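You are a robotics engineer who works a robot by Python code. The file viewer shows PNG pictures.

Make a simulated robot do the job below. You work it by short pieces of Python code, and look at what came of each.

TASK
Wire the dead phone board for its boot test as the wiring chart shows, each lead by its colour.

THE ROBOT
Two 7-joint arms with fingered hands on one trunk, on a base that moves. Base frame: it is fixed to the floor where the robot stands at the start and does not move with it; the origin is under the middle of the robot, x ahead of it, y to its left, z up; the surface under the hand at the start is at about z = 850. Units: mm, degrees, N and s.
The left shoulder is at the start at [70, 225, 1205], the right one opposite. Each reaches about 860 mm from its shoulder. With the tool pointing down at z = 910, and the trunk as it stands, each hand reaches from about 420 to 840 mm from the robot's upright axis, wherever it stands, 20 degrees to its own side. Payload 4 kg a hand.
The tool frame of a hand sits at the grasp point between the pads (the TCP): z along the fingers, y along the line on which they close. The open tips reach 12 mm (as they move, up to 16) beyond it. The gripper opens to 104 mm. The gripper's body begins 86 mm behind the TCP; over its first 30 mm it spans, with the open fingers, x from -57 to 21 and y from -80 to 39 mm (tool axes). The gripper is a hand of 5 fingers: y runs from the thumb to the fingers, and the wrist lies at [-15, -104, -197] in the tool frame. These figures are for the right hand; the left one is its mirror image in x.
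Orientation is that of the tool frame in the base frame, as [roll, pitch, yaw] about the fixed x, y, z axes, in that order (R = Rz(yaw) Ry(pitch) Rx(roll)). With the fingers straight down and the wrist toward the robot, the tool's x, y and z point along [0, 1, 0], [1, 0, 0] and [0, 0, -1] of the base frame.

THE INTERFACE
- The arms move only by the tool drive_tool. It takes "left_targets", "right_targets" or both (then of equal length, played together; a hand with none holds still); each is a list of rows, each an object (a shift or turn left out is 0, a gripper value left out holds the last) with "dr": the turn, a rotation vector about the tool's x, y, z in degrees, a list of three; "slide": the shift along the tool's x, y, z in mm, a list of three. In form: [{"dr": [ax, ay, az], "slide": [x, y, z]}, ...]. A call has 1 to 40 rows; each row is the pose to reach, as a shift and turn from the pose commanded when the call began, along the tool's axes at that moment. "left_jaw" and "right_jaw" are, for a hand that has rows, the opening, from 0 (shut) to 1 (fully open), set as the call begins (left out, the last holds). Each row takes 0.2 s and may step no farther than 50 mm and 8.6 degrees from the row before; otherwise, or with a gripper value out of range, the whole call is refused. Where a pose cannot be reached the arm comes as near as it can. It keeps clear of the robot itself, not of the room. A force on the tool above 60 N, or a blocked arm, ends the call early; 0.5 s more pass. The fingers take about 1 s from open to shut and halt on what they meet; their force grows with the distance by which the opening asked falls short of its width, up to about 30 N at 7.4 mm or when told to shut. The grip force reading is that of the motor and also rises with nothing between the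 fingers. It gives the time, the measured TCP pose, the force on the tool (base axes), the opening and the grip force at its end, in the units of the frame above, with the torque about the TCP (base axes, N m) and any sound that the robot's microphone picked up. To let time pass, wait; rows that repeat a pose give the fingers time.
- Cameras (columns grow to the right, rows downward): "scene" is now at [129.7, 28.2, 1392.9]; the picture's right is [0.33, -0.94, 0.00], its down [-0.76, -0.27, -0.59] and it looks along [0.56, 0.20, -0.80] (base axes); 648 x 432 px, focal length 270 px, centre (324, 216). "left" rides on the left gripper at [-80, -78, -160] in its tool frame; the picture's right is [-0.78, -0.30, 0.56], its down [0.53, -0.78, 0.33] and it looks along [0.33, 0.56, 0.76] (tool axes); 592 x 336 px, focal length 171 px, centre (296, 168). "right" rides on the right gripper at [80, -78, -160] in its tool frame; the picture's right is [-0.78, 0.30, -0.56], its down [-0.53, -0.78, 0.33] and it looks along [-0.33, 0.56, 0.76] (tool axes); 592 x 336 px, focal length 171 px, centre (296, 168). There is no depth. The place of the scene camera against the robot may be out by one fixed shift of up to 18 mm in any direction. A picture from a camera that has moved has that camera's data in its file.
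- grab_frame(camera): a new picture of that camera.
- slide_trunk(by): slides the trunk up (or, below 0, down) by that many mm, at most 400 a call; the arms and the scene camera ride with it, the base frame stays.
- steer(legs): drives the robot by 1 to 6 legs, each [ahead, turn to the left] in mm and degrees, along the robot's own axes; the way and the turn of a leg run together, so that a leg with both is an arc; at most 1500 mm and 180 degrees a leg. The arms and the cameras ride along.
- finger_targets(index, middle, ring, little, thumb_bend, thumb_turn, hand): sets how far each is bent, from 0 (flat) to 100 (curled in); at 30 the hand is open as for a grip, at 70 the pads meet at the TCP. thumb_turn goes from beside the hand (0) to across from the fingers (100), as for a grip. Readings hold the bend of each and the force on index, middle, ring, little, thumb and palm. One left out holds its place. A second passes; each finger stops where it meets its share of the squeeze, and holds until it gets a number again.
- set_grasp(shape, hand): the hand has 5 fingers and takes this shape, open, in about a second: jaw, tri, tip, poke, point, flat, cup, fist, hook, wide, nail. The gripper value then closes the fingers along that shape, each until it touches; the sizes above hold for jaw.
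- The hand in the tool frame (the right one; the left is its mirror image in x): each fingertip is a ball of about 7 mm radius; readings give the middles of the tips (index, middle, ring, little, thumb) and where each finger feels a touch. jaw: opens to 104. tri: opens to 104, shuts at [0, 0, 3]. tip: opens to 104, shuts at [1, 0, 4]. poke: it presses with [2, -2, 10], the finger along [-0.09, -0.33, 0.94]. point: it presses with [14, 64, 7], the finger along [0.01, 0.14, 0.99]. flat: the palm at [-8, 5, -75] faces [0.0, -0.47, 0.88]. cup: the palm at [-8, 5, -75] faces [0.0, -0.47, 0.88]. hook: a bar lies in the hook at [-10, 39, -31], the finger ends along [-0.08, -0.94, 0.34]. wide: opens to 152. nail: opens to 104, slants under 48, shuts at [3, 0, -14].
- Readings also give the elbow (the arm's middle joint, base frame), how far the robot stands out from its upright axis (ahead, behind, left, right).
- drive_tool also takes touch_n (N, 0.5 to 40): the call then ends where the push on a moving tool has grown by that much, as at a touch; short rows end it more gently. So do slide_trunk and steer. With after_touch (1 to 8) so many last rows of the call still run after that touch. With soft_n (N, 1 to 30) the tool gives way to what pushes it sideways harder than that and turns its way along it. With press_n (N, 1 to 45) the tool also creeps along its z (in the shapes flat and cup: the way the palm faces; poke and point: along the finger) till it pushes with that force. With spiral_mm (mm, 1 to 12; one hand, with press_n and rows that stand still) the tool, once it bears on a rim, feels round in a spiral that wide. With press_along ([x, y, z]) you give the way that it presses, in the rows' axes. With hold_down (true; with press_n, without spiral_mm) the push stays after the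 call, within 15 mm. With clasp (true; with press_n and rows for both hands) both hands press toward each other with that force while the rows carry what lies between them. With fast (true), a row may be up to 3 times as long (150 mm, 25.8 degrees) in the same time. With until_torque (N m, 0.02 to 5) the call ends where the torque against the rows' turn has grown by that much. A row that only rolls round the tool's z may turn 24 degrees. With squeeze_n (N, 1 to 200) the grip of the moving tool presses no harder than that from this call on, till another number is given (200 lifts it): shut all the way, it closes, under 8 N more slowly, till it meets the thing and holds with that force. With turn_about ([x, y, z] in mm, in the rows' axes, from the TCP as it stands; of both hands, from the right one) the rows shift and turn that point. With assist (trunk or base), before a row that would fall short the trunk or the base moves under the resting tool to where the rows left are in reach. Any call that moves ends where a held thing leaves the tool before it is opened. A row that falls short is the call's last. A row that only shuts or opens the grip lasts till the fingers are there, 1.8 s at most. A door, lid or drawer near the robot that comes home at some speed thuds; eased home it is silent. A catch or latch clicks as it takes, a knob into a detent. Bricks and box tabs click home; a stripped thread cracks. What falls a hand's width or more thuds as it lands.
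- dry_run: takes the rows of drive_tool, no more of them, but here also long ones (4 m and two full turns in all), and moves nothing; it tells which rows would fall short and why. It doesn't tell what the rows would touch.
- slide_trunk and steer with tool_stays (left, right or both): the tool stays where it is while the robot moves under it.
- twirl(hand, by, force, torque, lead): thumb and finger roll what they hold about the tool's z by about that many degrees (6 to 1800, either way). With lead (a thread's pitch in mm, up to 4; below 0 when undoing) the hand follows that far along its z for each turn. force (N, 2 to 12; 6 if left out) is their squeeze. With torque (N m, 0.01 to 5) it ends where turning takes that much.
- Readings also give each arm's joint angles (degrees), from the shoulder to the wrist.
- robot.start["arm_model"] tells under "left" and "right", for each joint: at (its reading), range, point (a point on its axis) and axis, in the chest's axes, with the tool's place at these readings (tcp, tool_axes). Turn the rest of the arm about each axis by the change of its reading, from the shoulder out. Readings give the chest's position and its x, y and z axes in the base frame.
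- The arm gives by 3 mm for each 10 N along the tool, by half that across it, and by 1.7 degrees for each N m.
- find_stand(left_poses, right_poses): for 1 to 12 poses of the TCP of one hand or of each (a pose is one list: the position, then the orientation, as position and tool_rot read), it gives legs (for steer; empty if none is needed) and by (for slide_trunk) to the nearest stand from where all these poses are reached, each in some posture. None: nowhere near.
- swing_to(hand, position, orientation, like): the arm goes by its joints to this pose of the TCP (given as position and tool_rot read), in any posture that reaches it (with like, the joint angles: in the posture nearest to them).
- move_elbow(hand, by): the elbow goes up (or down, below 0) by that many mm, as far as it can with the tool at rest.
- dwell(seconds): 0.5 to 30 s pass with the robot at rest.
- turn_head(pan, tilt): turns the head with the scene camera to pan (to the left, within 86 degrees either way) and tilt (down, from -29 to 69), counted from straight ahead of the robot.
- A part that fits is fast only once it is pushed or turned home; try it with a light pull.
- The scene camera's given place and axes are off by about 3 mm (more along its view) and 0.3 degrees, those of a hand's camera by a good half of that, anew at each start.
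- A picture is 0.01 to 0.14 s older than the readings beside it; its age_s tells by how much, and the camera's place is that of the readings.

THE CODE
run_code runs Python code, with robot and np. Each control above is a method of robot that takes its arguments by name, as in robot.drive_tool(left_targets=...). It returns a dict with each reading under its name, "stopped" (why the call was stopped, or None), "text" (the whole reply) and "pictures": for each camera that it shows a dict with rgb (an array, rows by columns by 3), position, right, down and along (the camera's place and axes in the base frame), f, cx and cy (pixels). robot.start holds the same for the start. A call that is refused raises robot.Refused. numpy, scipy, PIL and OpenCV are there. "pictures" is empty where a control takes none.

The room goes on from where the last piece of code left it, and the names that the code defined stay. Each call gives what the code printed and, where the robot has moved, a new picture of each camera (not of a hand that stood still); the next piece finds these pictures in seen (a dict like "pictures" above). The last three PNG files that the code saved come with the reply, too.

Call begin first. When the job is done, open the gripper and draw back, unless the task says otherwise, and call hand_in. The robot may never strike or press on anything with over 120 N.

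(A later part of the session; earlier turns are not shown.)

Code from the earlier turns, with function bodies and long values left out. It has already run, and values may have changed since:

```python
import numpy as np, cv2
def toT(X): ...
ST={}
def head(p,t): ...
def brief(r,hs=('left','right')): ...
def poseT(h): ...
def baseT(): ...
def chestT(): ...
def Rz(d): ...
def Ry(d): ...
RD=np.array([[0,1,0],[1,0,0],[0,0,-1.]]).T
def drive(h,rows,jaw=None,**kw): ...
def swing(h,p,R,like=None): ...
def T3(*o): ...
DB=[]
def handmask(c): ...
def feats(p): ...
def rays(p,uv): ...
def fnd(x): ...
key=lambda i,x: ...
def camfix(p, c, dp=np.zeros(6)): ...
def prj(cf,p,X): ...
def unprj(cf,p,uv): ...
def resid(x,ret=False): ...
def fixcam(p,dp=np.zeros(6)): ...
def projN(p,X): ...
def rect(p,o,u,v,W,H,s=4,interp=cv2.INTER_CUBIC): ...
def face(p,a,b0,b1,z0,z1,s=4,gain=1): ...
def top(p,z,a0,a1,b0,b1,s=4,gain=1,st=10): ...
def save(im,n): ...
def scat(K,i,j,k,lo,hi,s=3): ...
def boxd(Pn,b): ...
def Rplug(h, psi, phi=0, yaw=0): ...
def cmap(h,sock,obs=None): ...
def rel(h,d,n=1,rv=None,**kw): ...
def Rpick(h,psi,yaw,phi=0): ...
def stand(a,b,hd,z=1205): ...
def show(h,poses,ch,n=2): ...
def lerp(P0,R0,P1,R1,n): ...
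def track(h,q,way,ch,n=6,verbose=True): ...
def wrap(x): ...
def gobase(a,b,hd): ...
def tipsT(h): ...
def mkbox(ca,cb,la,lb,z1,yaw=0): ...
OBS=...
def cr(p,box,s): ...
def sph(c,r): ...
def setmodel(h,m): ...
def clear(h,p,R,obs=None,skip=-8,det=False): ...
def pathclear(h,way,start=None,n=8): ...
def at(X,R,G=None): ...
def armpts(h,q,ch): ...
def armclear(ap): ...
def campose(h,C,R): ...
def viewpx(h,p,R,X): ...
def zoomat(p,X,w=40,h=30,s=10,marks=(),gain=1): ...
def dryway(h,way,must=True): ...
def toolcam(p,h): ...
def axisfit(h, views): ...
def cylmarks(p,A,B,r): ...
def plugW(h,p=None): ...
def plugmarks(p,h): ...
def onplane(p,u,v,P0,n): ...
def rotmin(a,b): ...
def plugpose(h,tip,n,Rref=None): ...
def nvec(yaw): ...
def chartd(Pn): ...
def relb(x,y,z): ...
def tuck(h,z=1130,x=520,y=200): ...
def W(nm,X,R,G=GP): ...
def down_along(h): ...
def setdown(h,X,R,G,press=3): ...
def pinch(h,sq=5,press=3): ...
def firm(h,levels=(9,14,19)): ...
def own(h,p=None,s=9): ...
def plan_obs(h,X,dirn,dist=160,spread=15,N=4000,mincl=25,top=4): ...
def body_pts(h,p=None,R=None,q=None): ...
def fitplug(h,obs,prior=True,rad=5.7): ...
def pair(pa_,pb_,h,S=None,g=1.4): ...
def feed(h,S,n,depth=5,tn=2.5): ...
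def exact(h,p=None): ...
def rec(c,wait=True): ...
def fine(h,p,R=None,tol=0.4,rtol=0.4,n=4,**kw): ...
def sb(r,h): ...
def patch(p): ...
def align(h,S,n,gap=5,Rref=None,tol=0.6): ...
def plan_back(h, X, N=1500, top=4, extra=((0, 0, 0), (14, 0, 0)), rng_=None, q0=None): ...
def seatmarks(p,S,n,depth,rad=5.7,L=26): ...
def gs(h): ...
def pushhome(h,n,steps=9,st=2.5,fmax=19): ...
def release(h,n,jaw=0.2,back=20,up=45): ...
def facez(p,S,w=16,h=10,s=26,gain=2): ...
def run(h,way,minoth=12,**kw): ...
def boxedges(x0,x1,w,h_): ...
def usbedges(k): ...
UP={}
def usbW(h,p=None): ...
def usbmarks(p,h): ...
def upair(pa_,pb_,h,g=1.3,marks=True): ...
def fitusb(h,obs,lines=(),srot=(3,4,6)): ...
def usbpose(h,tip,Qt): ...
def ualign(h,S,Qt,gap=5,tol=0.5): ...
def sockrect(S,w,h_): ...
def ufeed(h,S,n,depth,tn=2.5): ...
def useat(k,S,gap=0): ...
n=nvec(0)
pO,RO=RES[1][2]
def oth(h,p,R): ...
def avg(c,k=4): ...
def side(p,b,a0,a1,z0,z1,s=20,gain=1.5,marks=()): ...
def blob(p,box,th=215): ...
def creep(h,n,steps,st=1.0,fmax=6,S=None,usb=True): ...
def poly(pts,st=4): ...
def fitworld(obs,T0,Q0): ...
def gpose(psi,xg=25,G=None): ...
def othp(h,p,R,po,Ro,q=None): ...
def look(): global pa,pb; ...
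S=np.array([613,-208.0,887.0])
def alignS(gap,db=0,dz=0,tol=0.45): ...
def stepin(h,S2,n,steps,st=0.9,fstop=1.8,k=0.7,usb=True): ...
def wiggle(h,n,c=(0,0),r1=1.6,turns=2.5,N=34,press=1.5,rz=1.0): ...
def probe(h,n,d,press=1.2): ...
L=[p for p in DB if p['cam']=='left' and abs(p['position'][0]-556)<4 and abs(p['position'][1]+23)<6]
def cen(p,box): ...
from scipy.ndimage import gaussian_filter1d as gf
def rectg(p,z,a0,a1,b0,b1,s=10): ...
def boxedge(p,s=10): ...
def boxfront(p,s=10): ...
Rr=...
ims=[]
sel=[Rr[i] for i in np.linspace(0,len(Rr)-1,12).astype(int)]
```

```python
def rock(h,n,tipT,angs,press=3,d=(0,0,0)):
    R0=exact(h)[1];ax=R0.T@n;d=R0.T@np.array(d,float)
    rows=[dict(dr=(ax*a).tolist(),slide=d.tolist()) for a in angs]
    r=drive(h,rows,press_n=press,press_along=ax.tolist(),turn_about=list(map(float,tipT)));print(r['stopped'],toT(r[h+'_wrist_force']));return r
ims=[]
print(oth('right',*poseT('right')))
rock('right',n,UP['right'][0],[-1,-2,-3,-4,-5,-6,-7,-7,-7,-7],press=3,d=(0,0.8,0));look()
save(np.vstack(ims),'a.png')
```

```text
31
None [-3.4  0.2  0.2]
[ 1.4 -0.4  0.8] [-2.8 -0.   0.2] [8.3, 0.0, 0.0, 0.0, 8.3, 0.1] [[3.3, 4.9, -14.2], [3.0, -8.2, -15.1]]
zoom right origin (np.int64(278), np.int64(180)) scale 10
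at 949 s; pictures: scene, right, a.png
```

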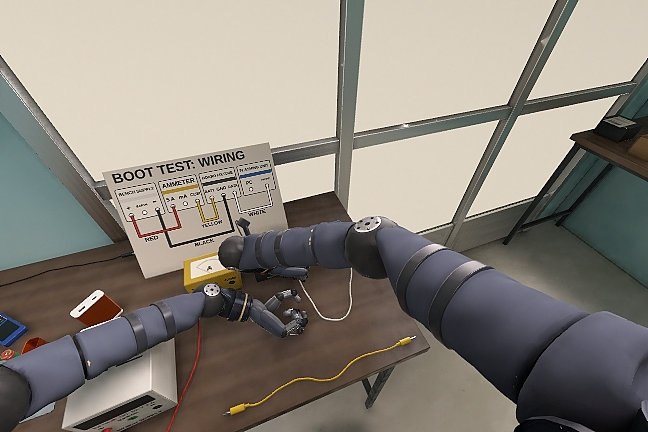

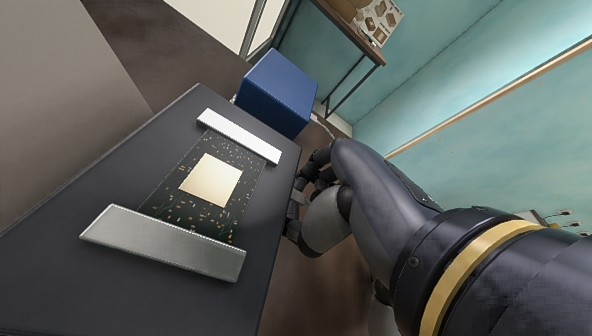

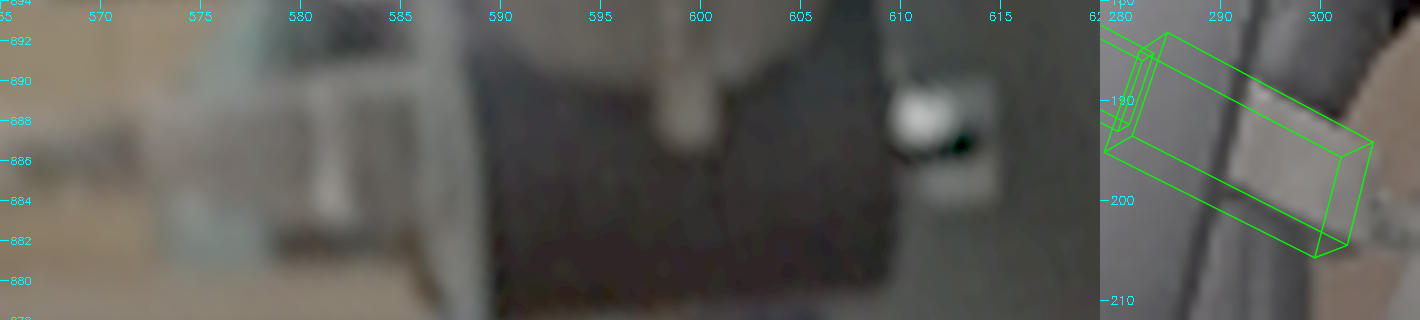

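```python
ims=[]
rock('right',n,UP['right'][0],[1,2,3,3,3,3],press=3,d=(0,0,0.6));look()
rock('right',n,UP['right'][0],[0.5,1,1.5,1,0,-1,-1.5,-1,0,0,0,0],press=6);look()
save(np.vstack(ims),'a.png')
```

```text
None [-2.   0.3 -0.3]
[0.7 0.2 2.3] [-1.2 -0.4 -0.4] [9.0, 0.0, 0.0, 0.1, 8.8, 0.0] [[3.0, 3.5, -13.7], [3.0, -7.6, -15.8]]
zoom right origin (np.int64(278), np.int64(180)) scale 10
None [-6.  -1.4 -1. ]
[2.  0.1 1.7] [-6.  -0.6 -0.2] [9.3, 0.0, 0.1, 0.1, 8.4, 0.0] [[3.0, 4.6, -14.0], [3.2, -8.4, -15.6]]
zoom right origin (np.int64(278), np.int64(180)) scale 10
at 956 s; pictures: scene, a.png
```

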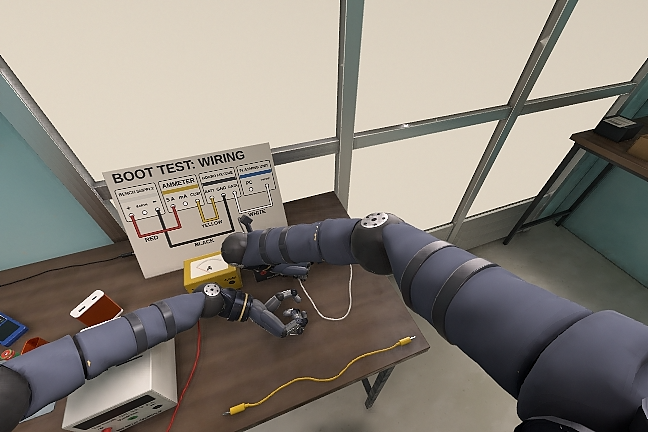

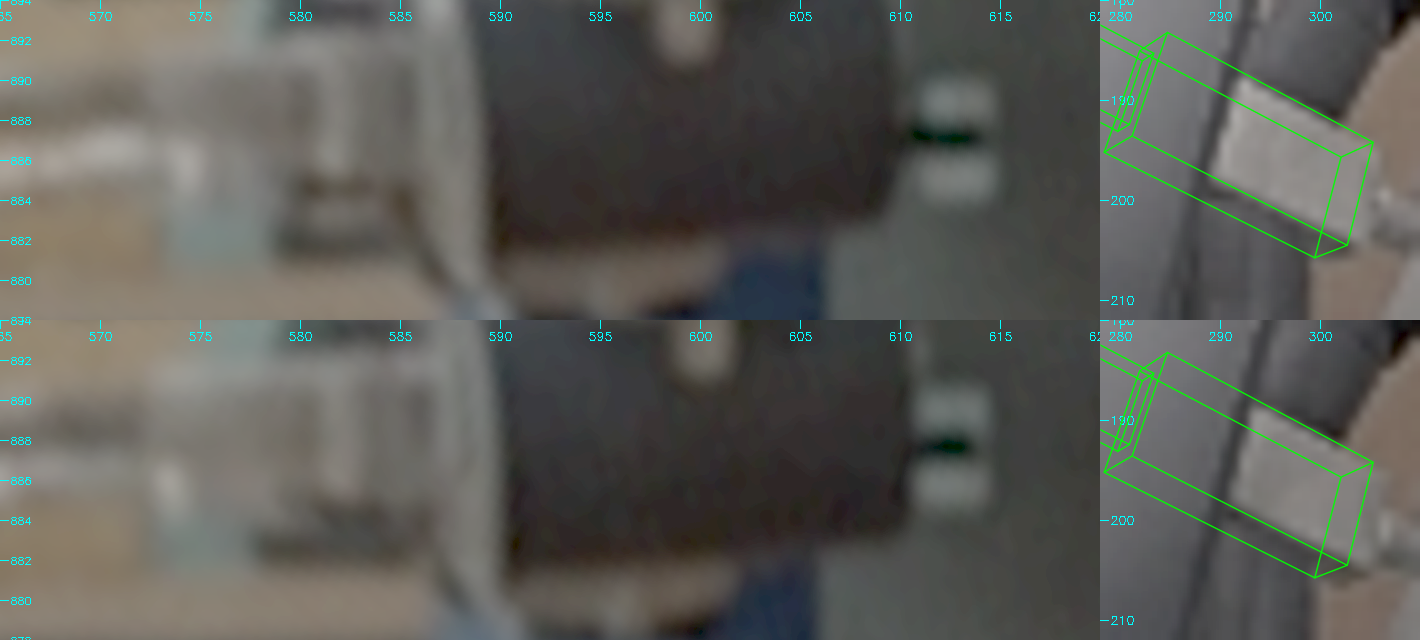

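```python
ims=[]
rock('right',n,UP['right'][0],[0,0,0,0],press=3,d=(0,-0.4,-0.6))
r=drive('right',[{}]*4,jaw=0,squeeze_n=12);gs('right')
r=drive('right',[{}]*4,jaw=0,squeeze_n=15);gs('right');look();gs('right')
save(np.vstack(ims),'a.png')
```

```text
None [-3.6 -0.8 -0.7]
  tips [3.3, 9.6, -13.2] [2.9, -12.9, -15.1] touch [[2.5, 4.9, -13.8], [2.9, -7.5, -15.1]] ff [11.7, 0.0, 0.0, 0.1, 11.9, 0.0] gap 5.6
  tips [3.3, 9.6, -13.2] [2.7, -12.5, -15.3] touch [[3.2, 5.1, -13.8], [4.1, -7.2, -14.7]] ff [14.9, 0.0, 0.0, 0.1, 15.3, 0.0] gap 5.4
[2.2 1.1 1.3] [-3.9  1.1 -1.2] [14.2, 0.0, 0.0, 0.1, 15.2, 0.0] [[3.1, 5.0, -13.1], [3.7, -7.3, -15.1]]
zoom right origin (np.int64(278), np.int64(180)) scale 10
  tips [3.6, 8.8, -13.0] [2.7, -12.5, -15.3] touch [[3.1, 5.0, -13.1], [3.7, -7.3, -15.1]] ff [14.2, 0.0, 0.0, 0.1, 15.2, 0.0] gap 5.4
at 960 s; pictures: scene, a.png
```

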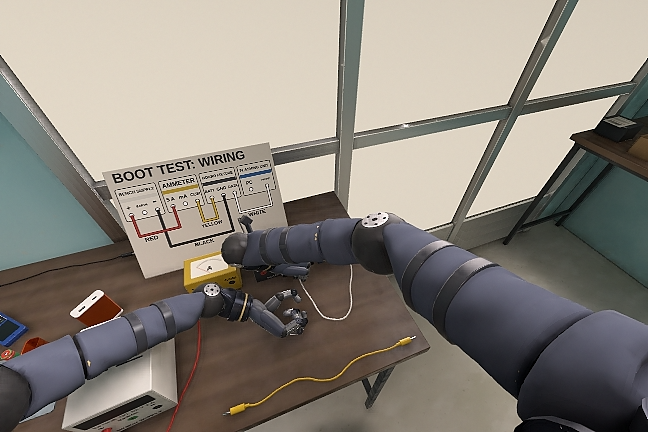

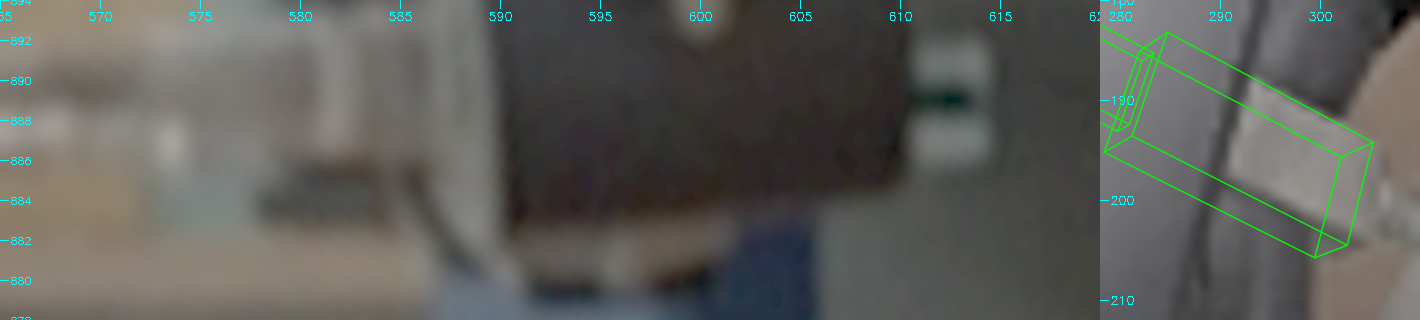

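```python
ims=[]
r=rock('right',n,UP['right'][0],[0]*10,press=10,d=(0,0.6,-0.4));print([l for l in r['text'].split('\n') if 'sound' in l.lower() or 'click' in l]);gs('right');look()
save(np.vstack(ims),'a.png')
```

```text
None [-9.5  0.4 -0.8]
[]
  tips [3.1, 9.1, -12.8] [1.7, -11.1, -14.6] touch [[3.6, 4.7, -13.4], [3.4, -8.0, -15.4]] ff [14.2, 0.0, 0.0, 0.0, 14.1, 0.0] gap 5.1
[ 5.8 -0.7 -0.2] [-9.3  0.3 -1.3] [14.2, 0.1, 0.0, 0.0, 14.0, 0.1] [[2.8, 4.2, -13.1], [2.8, -7.4, -14.8]]
zoom right origin (np.int64(278), np.int64(180)) scale 10
at 964 s; pictures: scene, a.png
```

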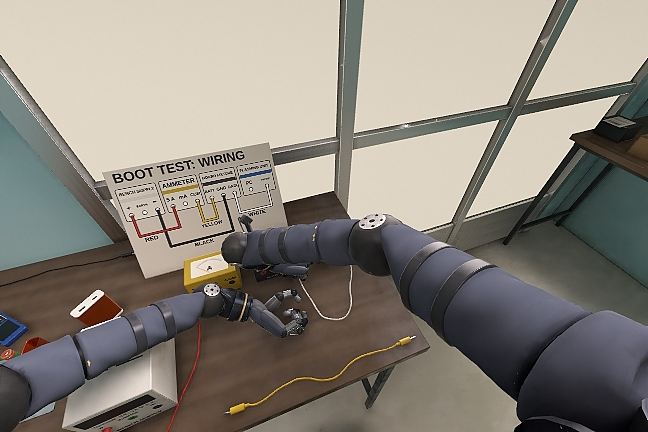

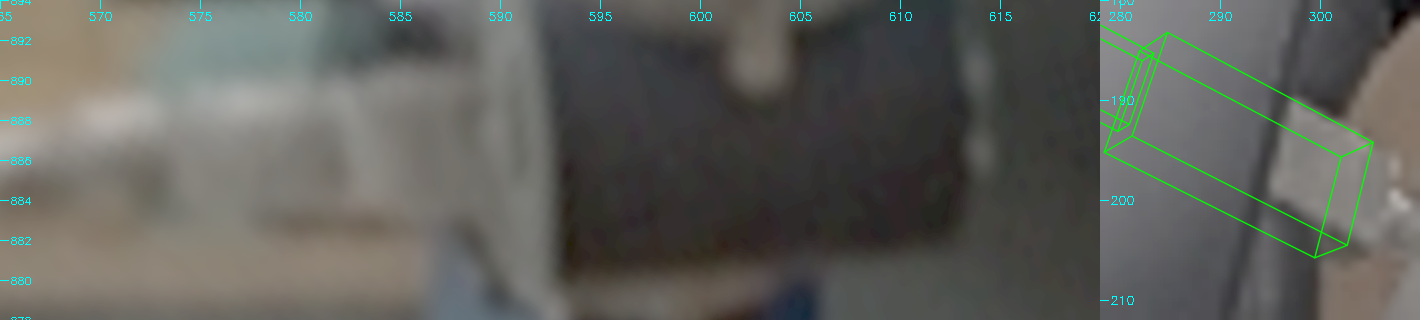

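```python
ims=[]
def pressrows(h,n,ds,angs,press,tipT=None):
    R0=exact(h)[1];ax=R0.T@n
    rows=[dict(dr=(ax*a).tolist(),slide=(R0.T@np.array(d,float)).tolist()) for d,a in zip(ds,angs)]
    kw={} if tipT is None else dict(turn_about=list(map(float,tipT)))
    r=drive(h,rows,press_n=press,press_along=ax.tolist(),**kw);print(r['stopped'],toT(r[h+'_wrist_force']),[l for l in r['text'].split('\n') if 'sound' in l.lower() or 'click' in l]);return r
pressrows('right',n,[(0,0,0.4*min(i+1,4)) for i in range(8)],[0]*8,8,UP['right'][0]);look()
save(np.vstack(ims),'a.png')
```

```text
None [-7.6 -0.1 -1.2] []
[4.7 0.1 2.7] [-8.   0.3 -0.9] [14.9, 0.1, 0.0, 0.1, 14.6, 0.0] [[2.8, 4.7, -13.6], [3.0, -6.6, -14.8]]
zoom right origin (np.int64(278), np.int64(180)) scale 10
at 968 s; pictures: scene, a.png
```

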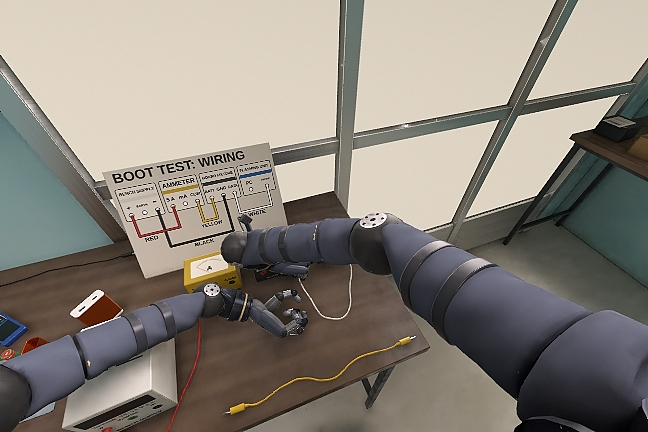

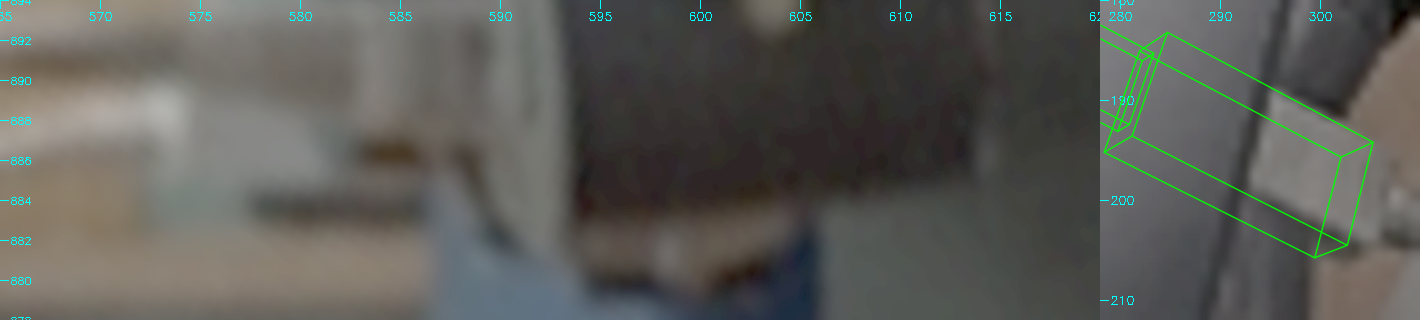

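```python
ims=[]
pressrows('right',n,[(0,0,-0.25*min(i+1,3)) for i in range(8)],[0]*8,10,UP['right'][0]);look()
save(np.vstack(ims),'a.png')
```

```text
None [-8.2  0.1 -0.7] []
[8.4 1.4 2.2] [-7.6  0.5 -2. ] [13.1, 0.0, 0.0, 0.1, 13.3, 0.0] [[4.1, 5.5, -13.8], [3.2, -6.2, -15.1]]
zoom right origin (np.int64(278), np.int64(180)) scale 10
at 971 s; pictures: scene, right, a.png
```

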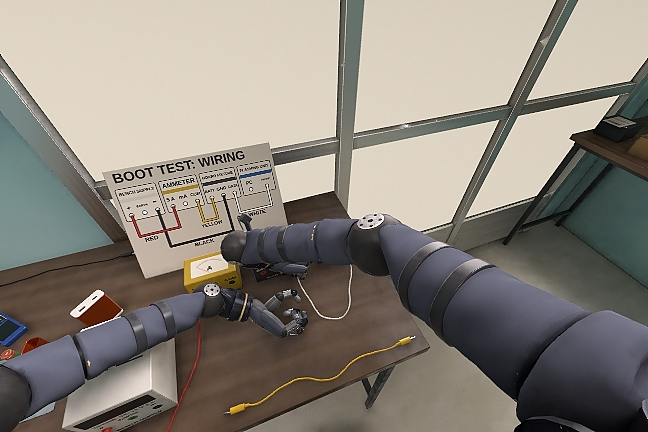

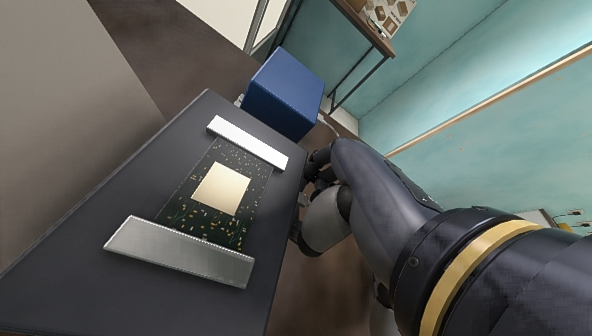

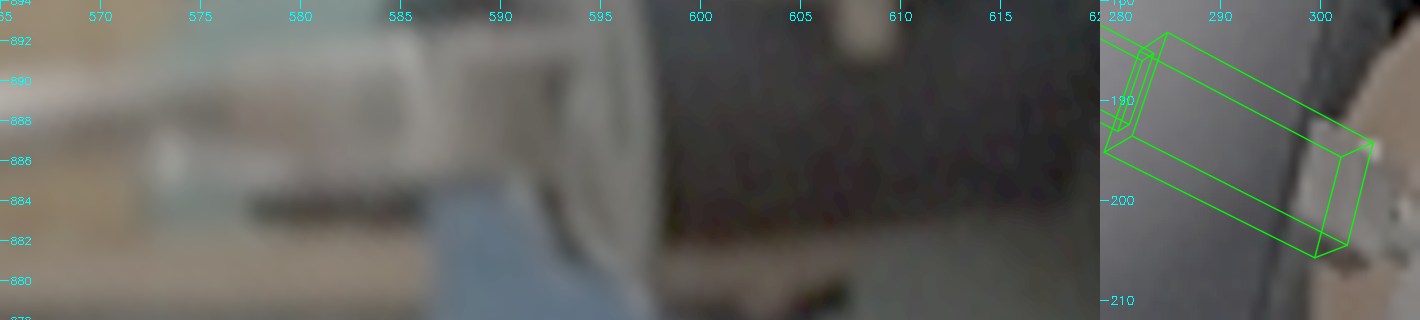

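```python
release('right',n,jaw=0.22,back=15,up=40)
pa=avg('left',3);pb=avg('right',2)
save(side(pa,-202,570,625,876,900,s=22,gain=2.2),'a.png')
save(zoomat(pa,S-10*n,30,22,16,useat('C',S+[1,0,1]),2),'b.png')
```

```text
released [ 577.2 -207.2  913.2] [-0.4  0.1 -0.1]
zoom left origin (np.int64(389), np.int64(249)) scale 16
at 980 s; pictures: scene, right, a.png, b.png
```

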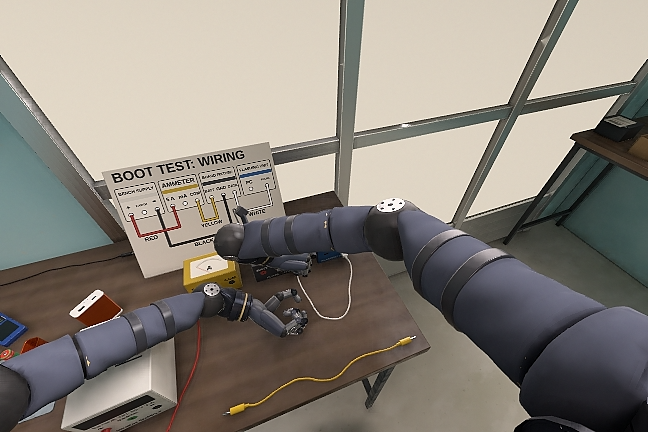

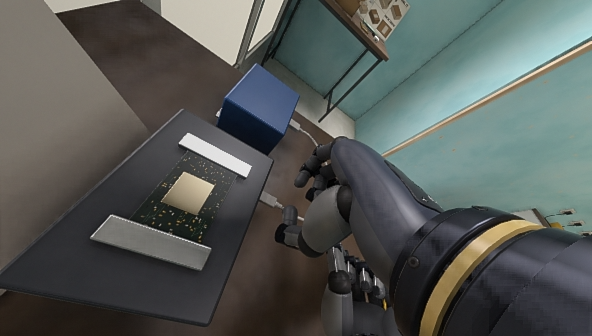

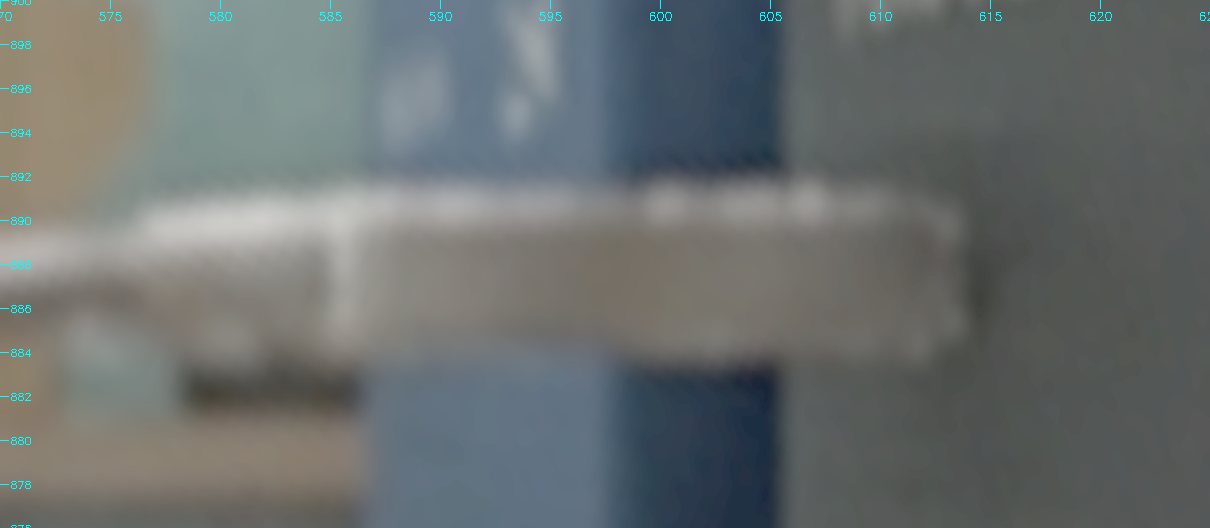

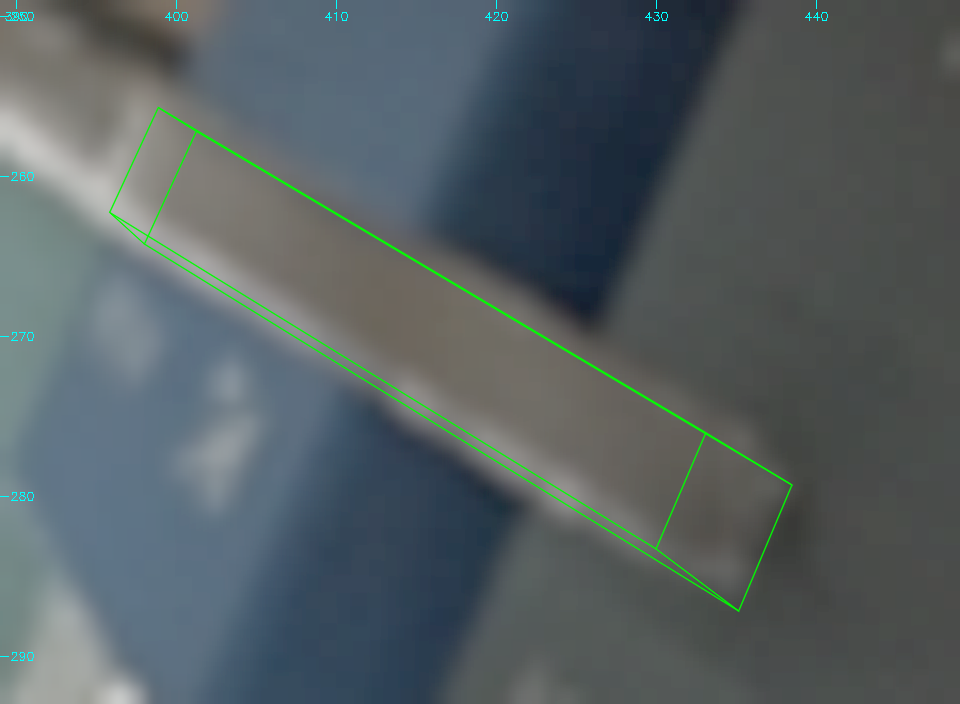

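```python
Tw=np.array([613+5.4,-208.3,887.3])
Rg=Rplug('right',80,-2,0);pg=at(Tw-26*n,Rg,np.array([3,-1.3,-15.4]))
print(pg,clear('right',pg,Rg,det=True),clear('right',pg+4*n,Rg,det=True),oth('right',pg,Rg),oth('right',pg-Rg[:,2]*20,Rg))
run('right',[('pre',pg-Rg[:,2]*20,Rg)],step=10,rstep=4,mincl=2,minoth=8)
fine('right',pg-Rg[:,2]*16,Rg,tol=0.8,rtol=0.8,n=2)
t,_=exact('right');r=rel('right',pg-t,8,touch_n=2,hold=2);print(r['stopped'],exact('right')[0]-pg);gs('right')
t,R=exact('right');UP['right']=(R.T@(Tw-t),R.T,'C')
ims=[];look();save(ims[0],'a.png');save(own('right',pb),'b.png')
```

```text
[ 592.1 -210.1  871.7] {'fix': 7.6} {'fix': 4.0} 31 34
None [-0.6 -0.1  0. ]
  tips [2.0, 18.8, -13.8] [3.5, -19.1, -14.6] touch - ff [0.0, 0.1, 0.1, 0.0, 0.1, 0.1] gap 22.8
[ 5.4 -0.5  0.4] [ 0.9 -1.  -0.6] [0.0, 0.0, 0.1, 0.0, 0.1, 0.1] [[4.0, 4.7, -14.5], [3.4, -7.3, -15.3]]
zoom right origin (np.int64(275), np.int64(179)) scale 10
at 986 s; pictures: scene, right, a.png, b.png
```

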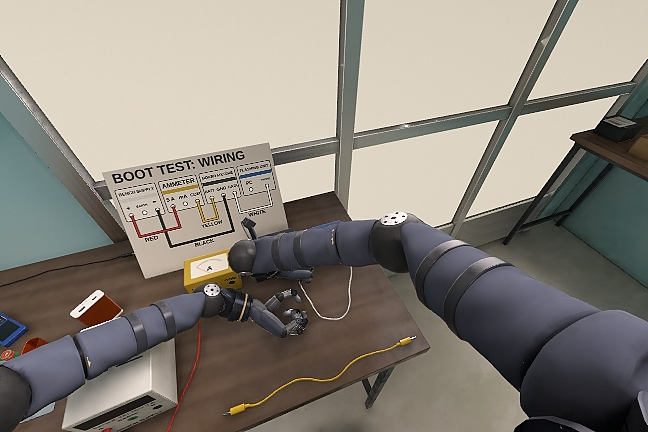

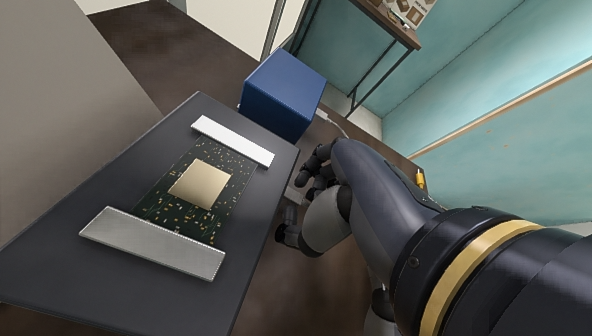

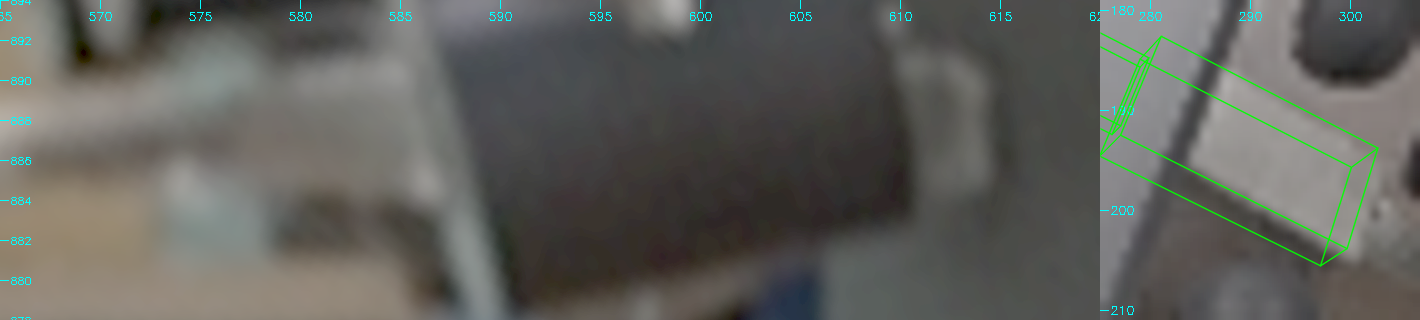

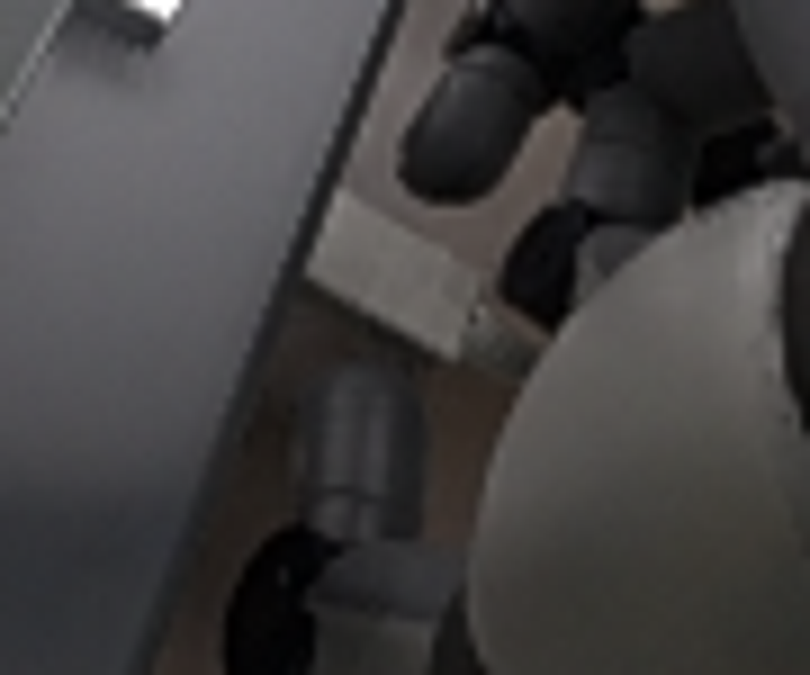

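```python
r=drive('right',[{}]*7,jaw=0,squeeze_n=6);gs('right');print(toT(r['right_wrist_force']))
ok=firm('right',(12,19));print(toT(ST['right_wrist_force']))
ims=[]
if ok:
    pushhome('right',n,steps=4,st=1.8,fmax=14);look();save(ims[0],'a.png')
```

```text
tips [4.1, 10.2, -13.8] [3.2, -13.1, -16.4] touch [[4.1, 5.2, -13.7], [2.0, -6.8, -14.6]] ff [5.2, 0.1, 0.1, 0.0, 5.0, 0.1] gap 7.5
[-1.3  0.1 -0.4]
sq 12 None 11.7
  tips [4.6, 9.1, -14.9] [3.2, -13.5, -15.2] touch [[3.3, 4.7, -14.5], [3.2, -7.5, -14.4]] ff [10.9, 0.0, 0.1, 0.1, 10.5, 0.1] gap 6.0
sq 19 None 19.3
  tips [4.6, 9.1, -14.9] [2.4, -11.9, -14.7] touch [[3.7, 4.6, -14.3], [2.3, -7.5, -15.2]] ff [18.0, 0.0, 0.0, 0.1, 17.4, 0.1] gap 5.5
[-0.8 -0.6  0.2]
0 went 2.2 F [-3.7 -0.6 -0.1] other F [-0.8 -0.2  1.3] gave -0.4 ff [18.1, 0.1, 0.1, 0.0, 17.5, 0.1]  
1 went 1.2 F [-7.4 -0.9  0.1] other F [0.4 0.5 0.5] gave -1.0 ff [18.2, 0.1, 0.0, 0.0, 18.0, 0.0]  
2 went 1.2 F [-7.6 -0.7 -0.1] other F [-0.3 -0.7  0.7] gave -0.9 ff [18.2, 0.0, 0.1, 0.1, 18.1, 0.1]  
3 went 2.3 F [-10.   -1.2   0.1] other F [-0.5 -0.4  0.9] gave -1.3 ff [17.5, 0.0, 0.1, 0.1, 16.8, 0.0]  
[ 7.8  0.5 -0.6] [-10.1  -0.5  -0.4] [17.4, 0.0, 0.0, 0.1, 16.8, 0.0] [[4.1, 5.3, -14.3], [1.2, -6.5, -14.8]]
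zoom right origin (np.int64(275), np.int64(179)) scale 10
at 996 s; pictures: scene, right, a.png
```

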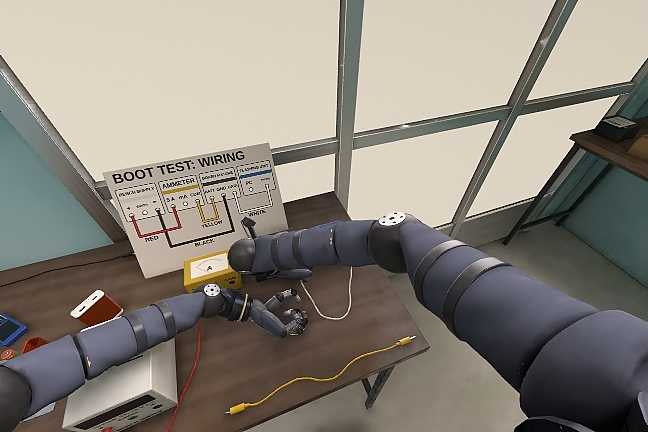

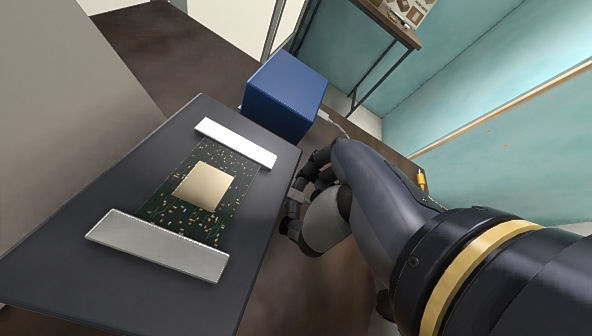

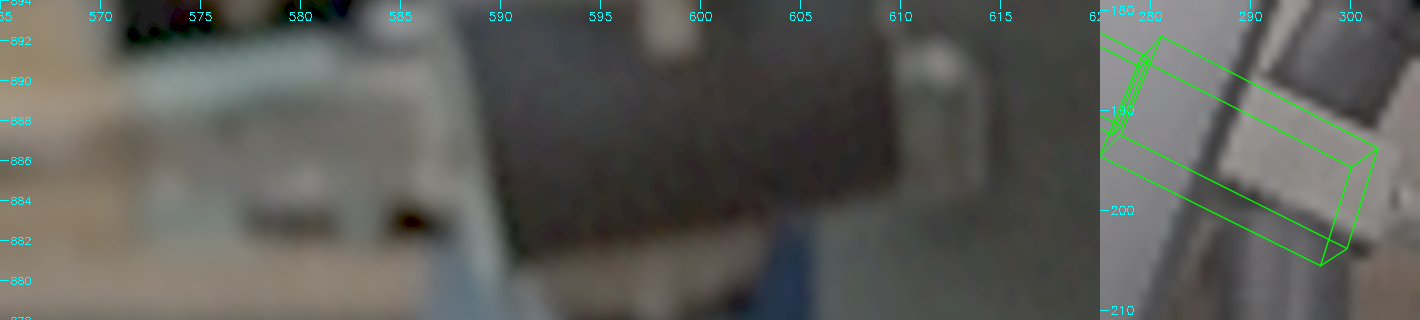

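```python
rel('right',(0,-0.4,1.0),2,hold=2)
pushhome('right',n,steps=4,st=1.5,fmax=13.5)
release('right',n,jaw=0.22,back=15,up=40)
pa=avg('left',3);pb=avg('right',2)
old=[p for p in DB if p['cam']=='left' and p['st']['t']<980.5][-1]
save(np.vstack([side(old,-202,570,625,878,898,s=22,gain=2.2),side(pa,-202,570,625,878,898,s=22,gain=2.2)]),'a.png')
print(boxedge(pb),boxfront(pb));save(top(pb,926,595,660,-150,-250,s=8,gain=1.5),'b.png')
```

```text
0 went 0.2 F [-12.2  -0.3  -0.3] other F [-0.7  0.1  0. ] gave -0.1 ff [17.0, 0.0, 0.0, 0.0, 17.6, 0.1]  
1 went 0.4 F [-13.5   1.3   0.4] other F [-0.3  0.2 -0.1] gave -0.8 ff [16.7, 0.1, 0.0, 0.0, 17.7, 0.0]  
2 went 4.3 F [-13.3   0.9  -0.5] other F [ 0.2  0.2 -0.6] gave -0.7 ff [17.0, 0.1, 0.1, 0.1, 17.3, 0.1]  
3 went 6.3 F [-13.4   1.    0.3] other F [ 0.6 -0.3 -0.4] gave -0.8 ff [16.8, 0.0, 0.1, 0.0, 17.6, 0.1]  
released [ 575.6 -211.1  911.6] [-0.  -0.3  0.3]
-235.25 614.05
at 1012 s; pictures: scene, right, a.png, b.png
```

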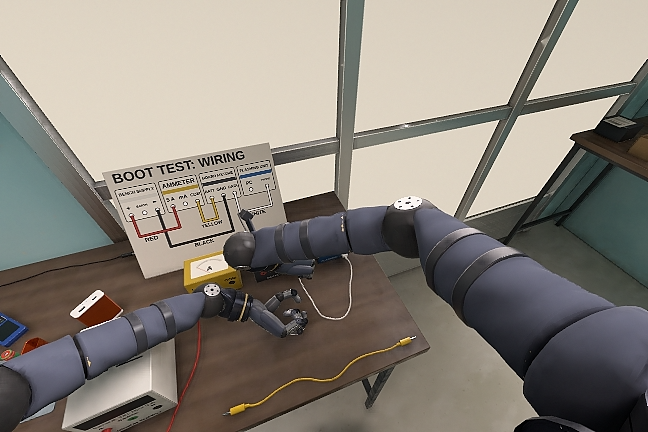

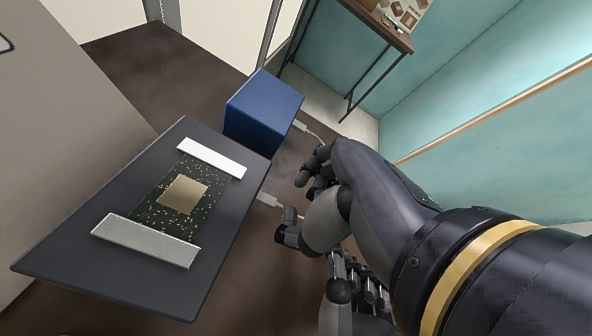

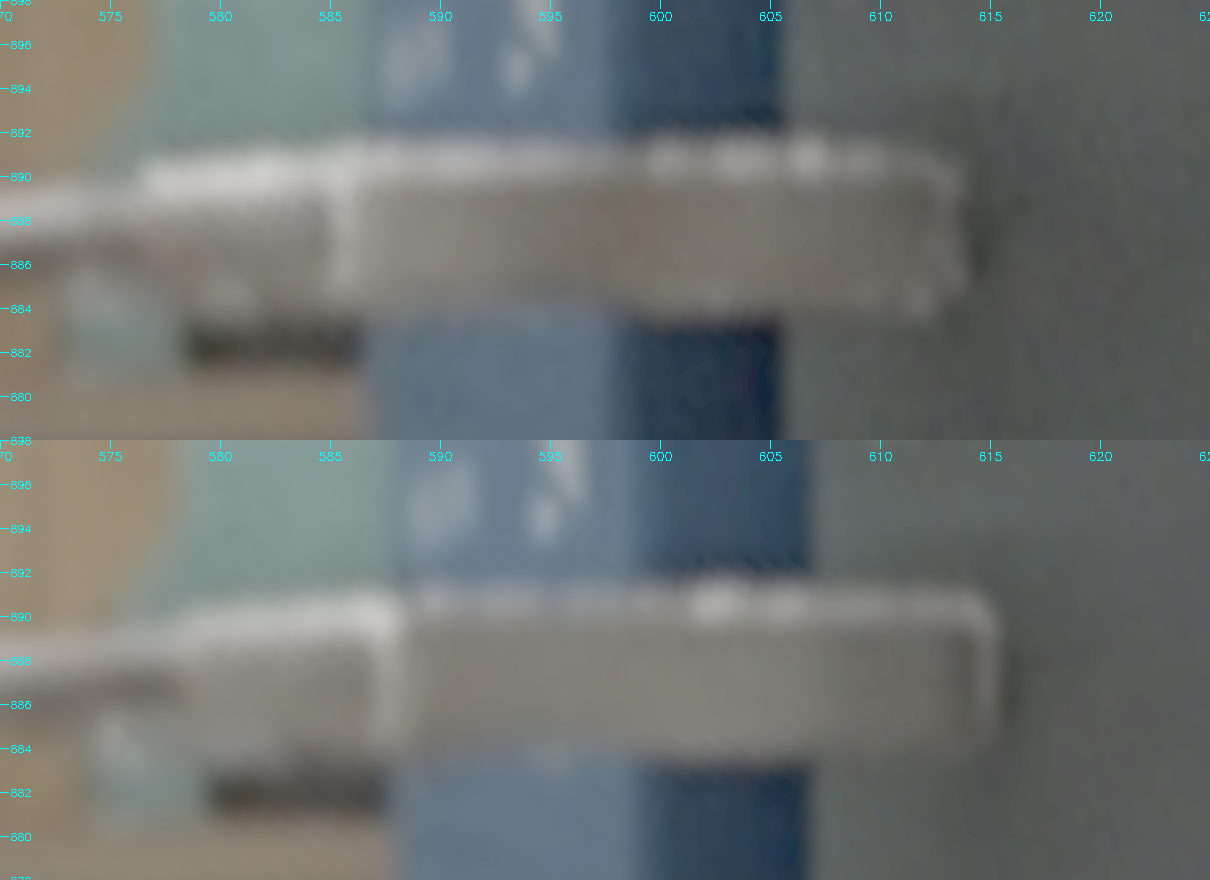

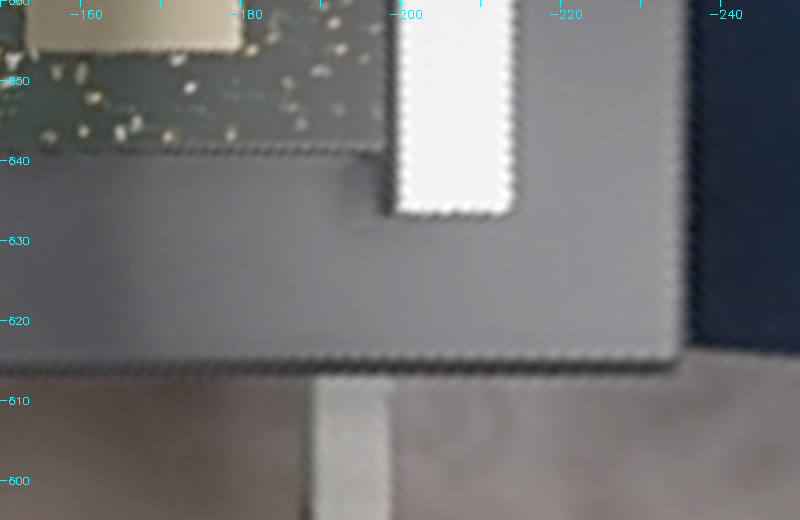

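```python
OBS['usbC']=mkbox(592,-208.3,42,14,892)
pL,RL=exact('left')
run('left',[('b',np.array([430,-130,950.]),RO),('a',np.array([430,-60,1050.]),RO)],step=25,rstep=5,mincl=8)
pR,RR=exact('right')
run('right',[('up',pR+[-30,-60,130],RR)],step=25,rstep=5,mincl=8)
brief(ST)
head(35,40);ps=rec('scene');save(cr(ps,(0,0,648,432),2),'a.png')
```

```text
goto left stop None err [-3.4 -0.5  0.1] 0.1
t=1016 stop=None
 left p=[ 429.3  -58.8 1050.5] rpy=[-100.5  -45.1 -166.6] F=[ 0.4 -0.4 -0.2] gap=20.8 ff=[0.0, 0.0, 0.0, 0.0, 0.0, 0.0] q=[ 68  61 -94 115 -48  50 -29]
 right p=[ 544.5 -269.2 1042.4] rpy=[178.1 -10.3   0.3] F=[-0.4 -0.6  0.1] gap=23.4 ff=[0.0, 0.0, 0.0, 0.1, 0.0, 0.0] q=[  95   17 -112   98 -106  105  -10]
at 1018 s; pictures: scene, right, left, a.png
```

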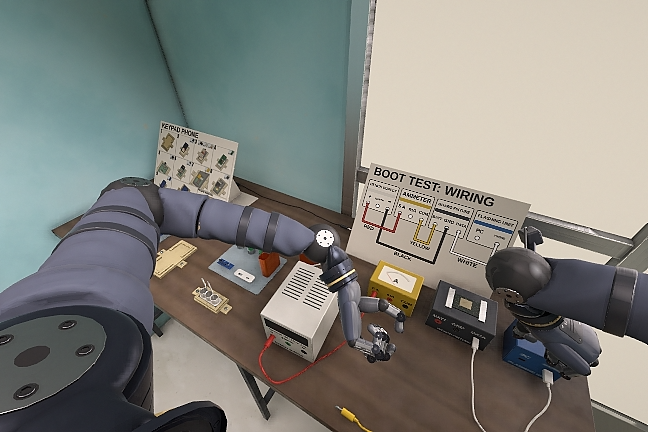

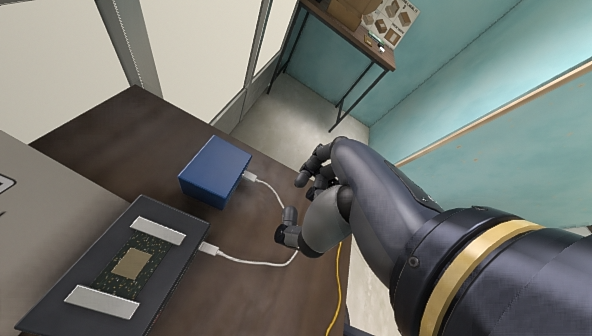

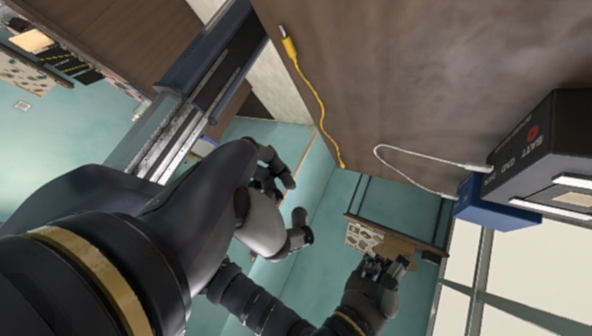

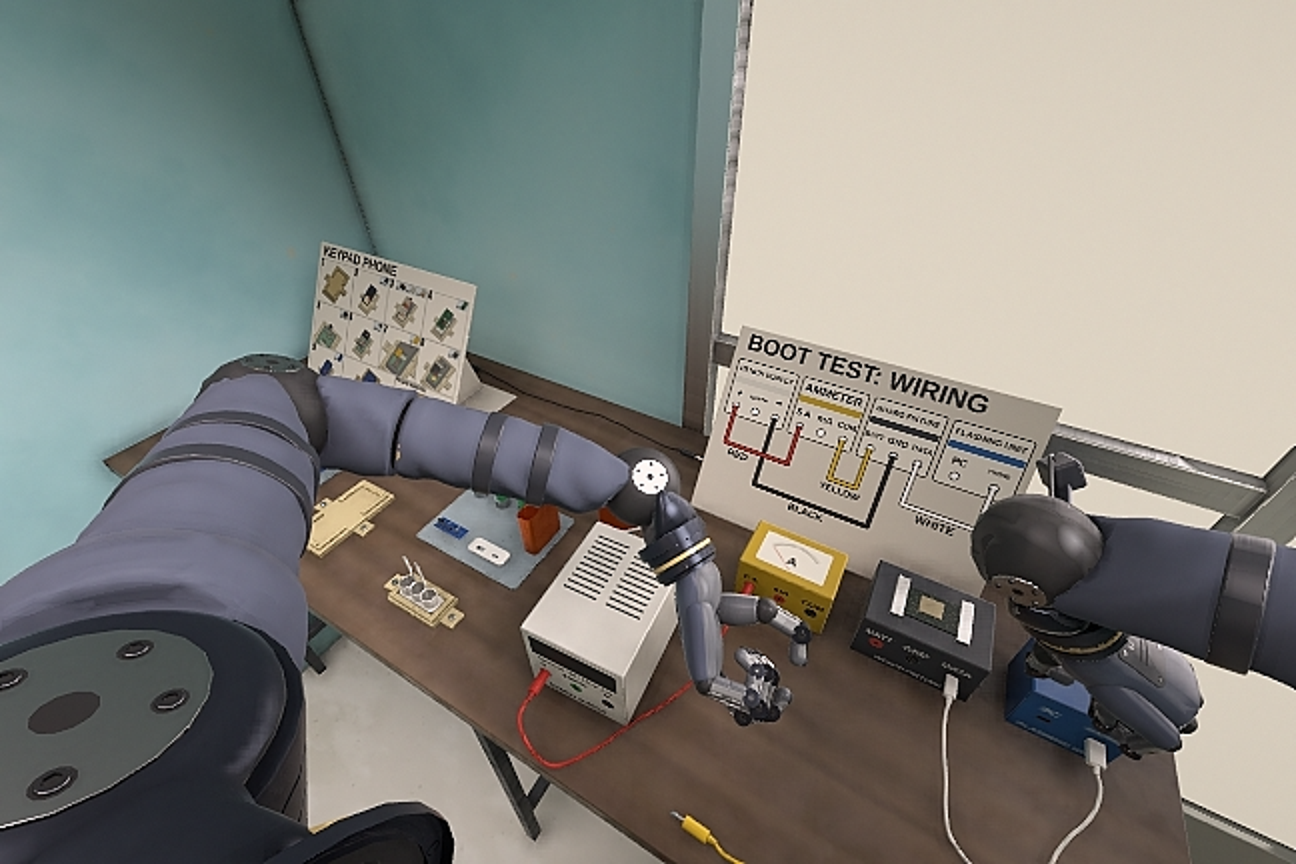

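```python
pL,RL=exact('left');hd=baseT()[2]
RtL=Rz(hd-25)@Ry(-25)@RD;RtR=Rz(hd+25)@Ry(-25)@RD
print(track('left',np.array(ST['left_joint angles']),[('up',pL+[0,80,80],RL),('t',relb(500,200,1150),RtL)],chestT()))
pR,RR=exact('right')
print(track('right',np.array(ST['right_joint angles']),[('t',relb(500,-200,1150),RtR)],chestT()))
show('left',[('t',relb(500,200,1150),RtL)],chestT());show('right',[('t',relb(500,-200,1150),RtR)],chestT())
```

```text
up [ 50  74 -60 118 -45  70 -25] m 26 e 0.0 elb [ 249.  423. 1260.]
   t [ 18  53 -12 136  44 -63  25] m 7 e 0.0 elb [ 236.  372. 1134.]
(np.float64(6.518405470605387), np.float64(0.006352189911733222), array([ 17.8,  52.8, -12.5, 136. ,  44. , -63.4,  24.7]))
   t [  75   77  -82  135 -144   41 -124] m 5 e 0.0 elb [ 151. -652. 1299.]
(np.float64(4.95210792634856), np.float64(0.0012769323584832324), array([  74.9,   76.8,  -81.8,  135.3, -144.4,   40.7, -123.6]))
   t [ 28  66 -28 136  42 -53  38] 8 elb [ 240.  410. 1205.] wr [ 404.  158. 1285.]
   t [-30 143   3 136 155  35 -29] 4 elb [ 299.  304. 1538.] wr [ 404.  159. 1285.]
   t [-42 115  27 135  13 -31  94] 9 elb [ 174. -632. 1419.] wr [ 354. -417. 1285.]
   t [ 20  56 -16 135  45 -60  27] 9 elb [ 147. -605. 1150.] wr [ 354. -417. 1285.]
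at 1018 s; pictures: none, as the robot has not moved
```

```python
RtL=Rz(hd-45)@Ry(-15)@RD
wl=[('up',pL+[30,80,50],RL),('t',relb(570,170,1100),RtL)]
print(track('left',np.array(ST['left_joint angles']),wl,chestT()))
wr=[('t',relb(580,-200,1100),Rz(hd+60)@Ry(-10)@RD)]
print(track('right',np.array(ST['right_joint angles']),wr,chestT()))
run('left',wl,step=35,rstep=7,mincl=10);run('right',wr,step=35,rstep=7,mincl=10);brief(ST)
gobase(30,420,0);head(10,35)
ps=rec('scene');save(cr(ps,(0,0,648,432),2),'a.png');print(baseT(),chestT()[0])
```

```text
up [ 50  69 -63 110 -47  71 -28] m 30 e 0.0 elb [ 269.  410. 1242.]
   t [  33   37  -19  109 -118   72  169] m 3 e 0.0 elb [ 310.  296. 1105.]
(np.float64(3.125221226981864), np.float64(0.012132658440981575), array([  32.8,   36.7,  -19.3,  108.9, -118.4,   71.9,  168.9]))
   t [ 123   48 -145  109  -96    8 -170] m 2 e 49.9 elb [ 267. -584. 1431.]
(np.float64(2.0), np.float64(49.85298062619509), array([ 122.8,   48.3, -145. ,  109. ,  -96.1,    7.5, -170. ]))
goto left stop None err [-1.1 -4.2  0.6] 0.2
right hand would fall short: row 1 (row 1: joint 7 at its end (1 is at the shoulder); short by 15.0 mm and 18.0 degrees; another posture of the arm reaches the last pose; with assist the robot looks for a place from which the rows are in reach)

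Traceback (most recent call last):
  File "code171", line 6, in <module>
    run('left',wl,step=35,rstep=7,mincl=10);run('right',wr,step=35,rstep=7,mincl=10);brief(ST)
                                            ~~~^^^^^^^^^^^^^^^^^^^^^^^^^^^^^^^^^^^^^
  File "code101", line 8, in run
    return _run(h,way,**kw)
  File "code45", line 8, in run
    dryway(h,way)
    ~~~~~~^^^^^^^
  File "code44", line 8, in dryway
    if must:raise RuntimeError('out of reach')
            ^^^^^^^^^^^^^^^^^^^^^^^^^^^^^^^^^^
RuntimeError: out of reach
at 1027 s; pictures: scene, left
```

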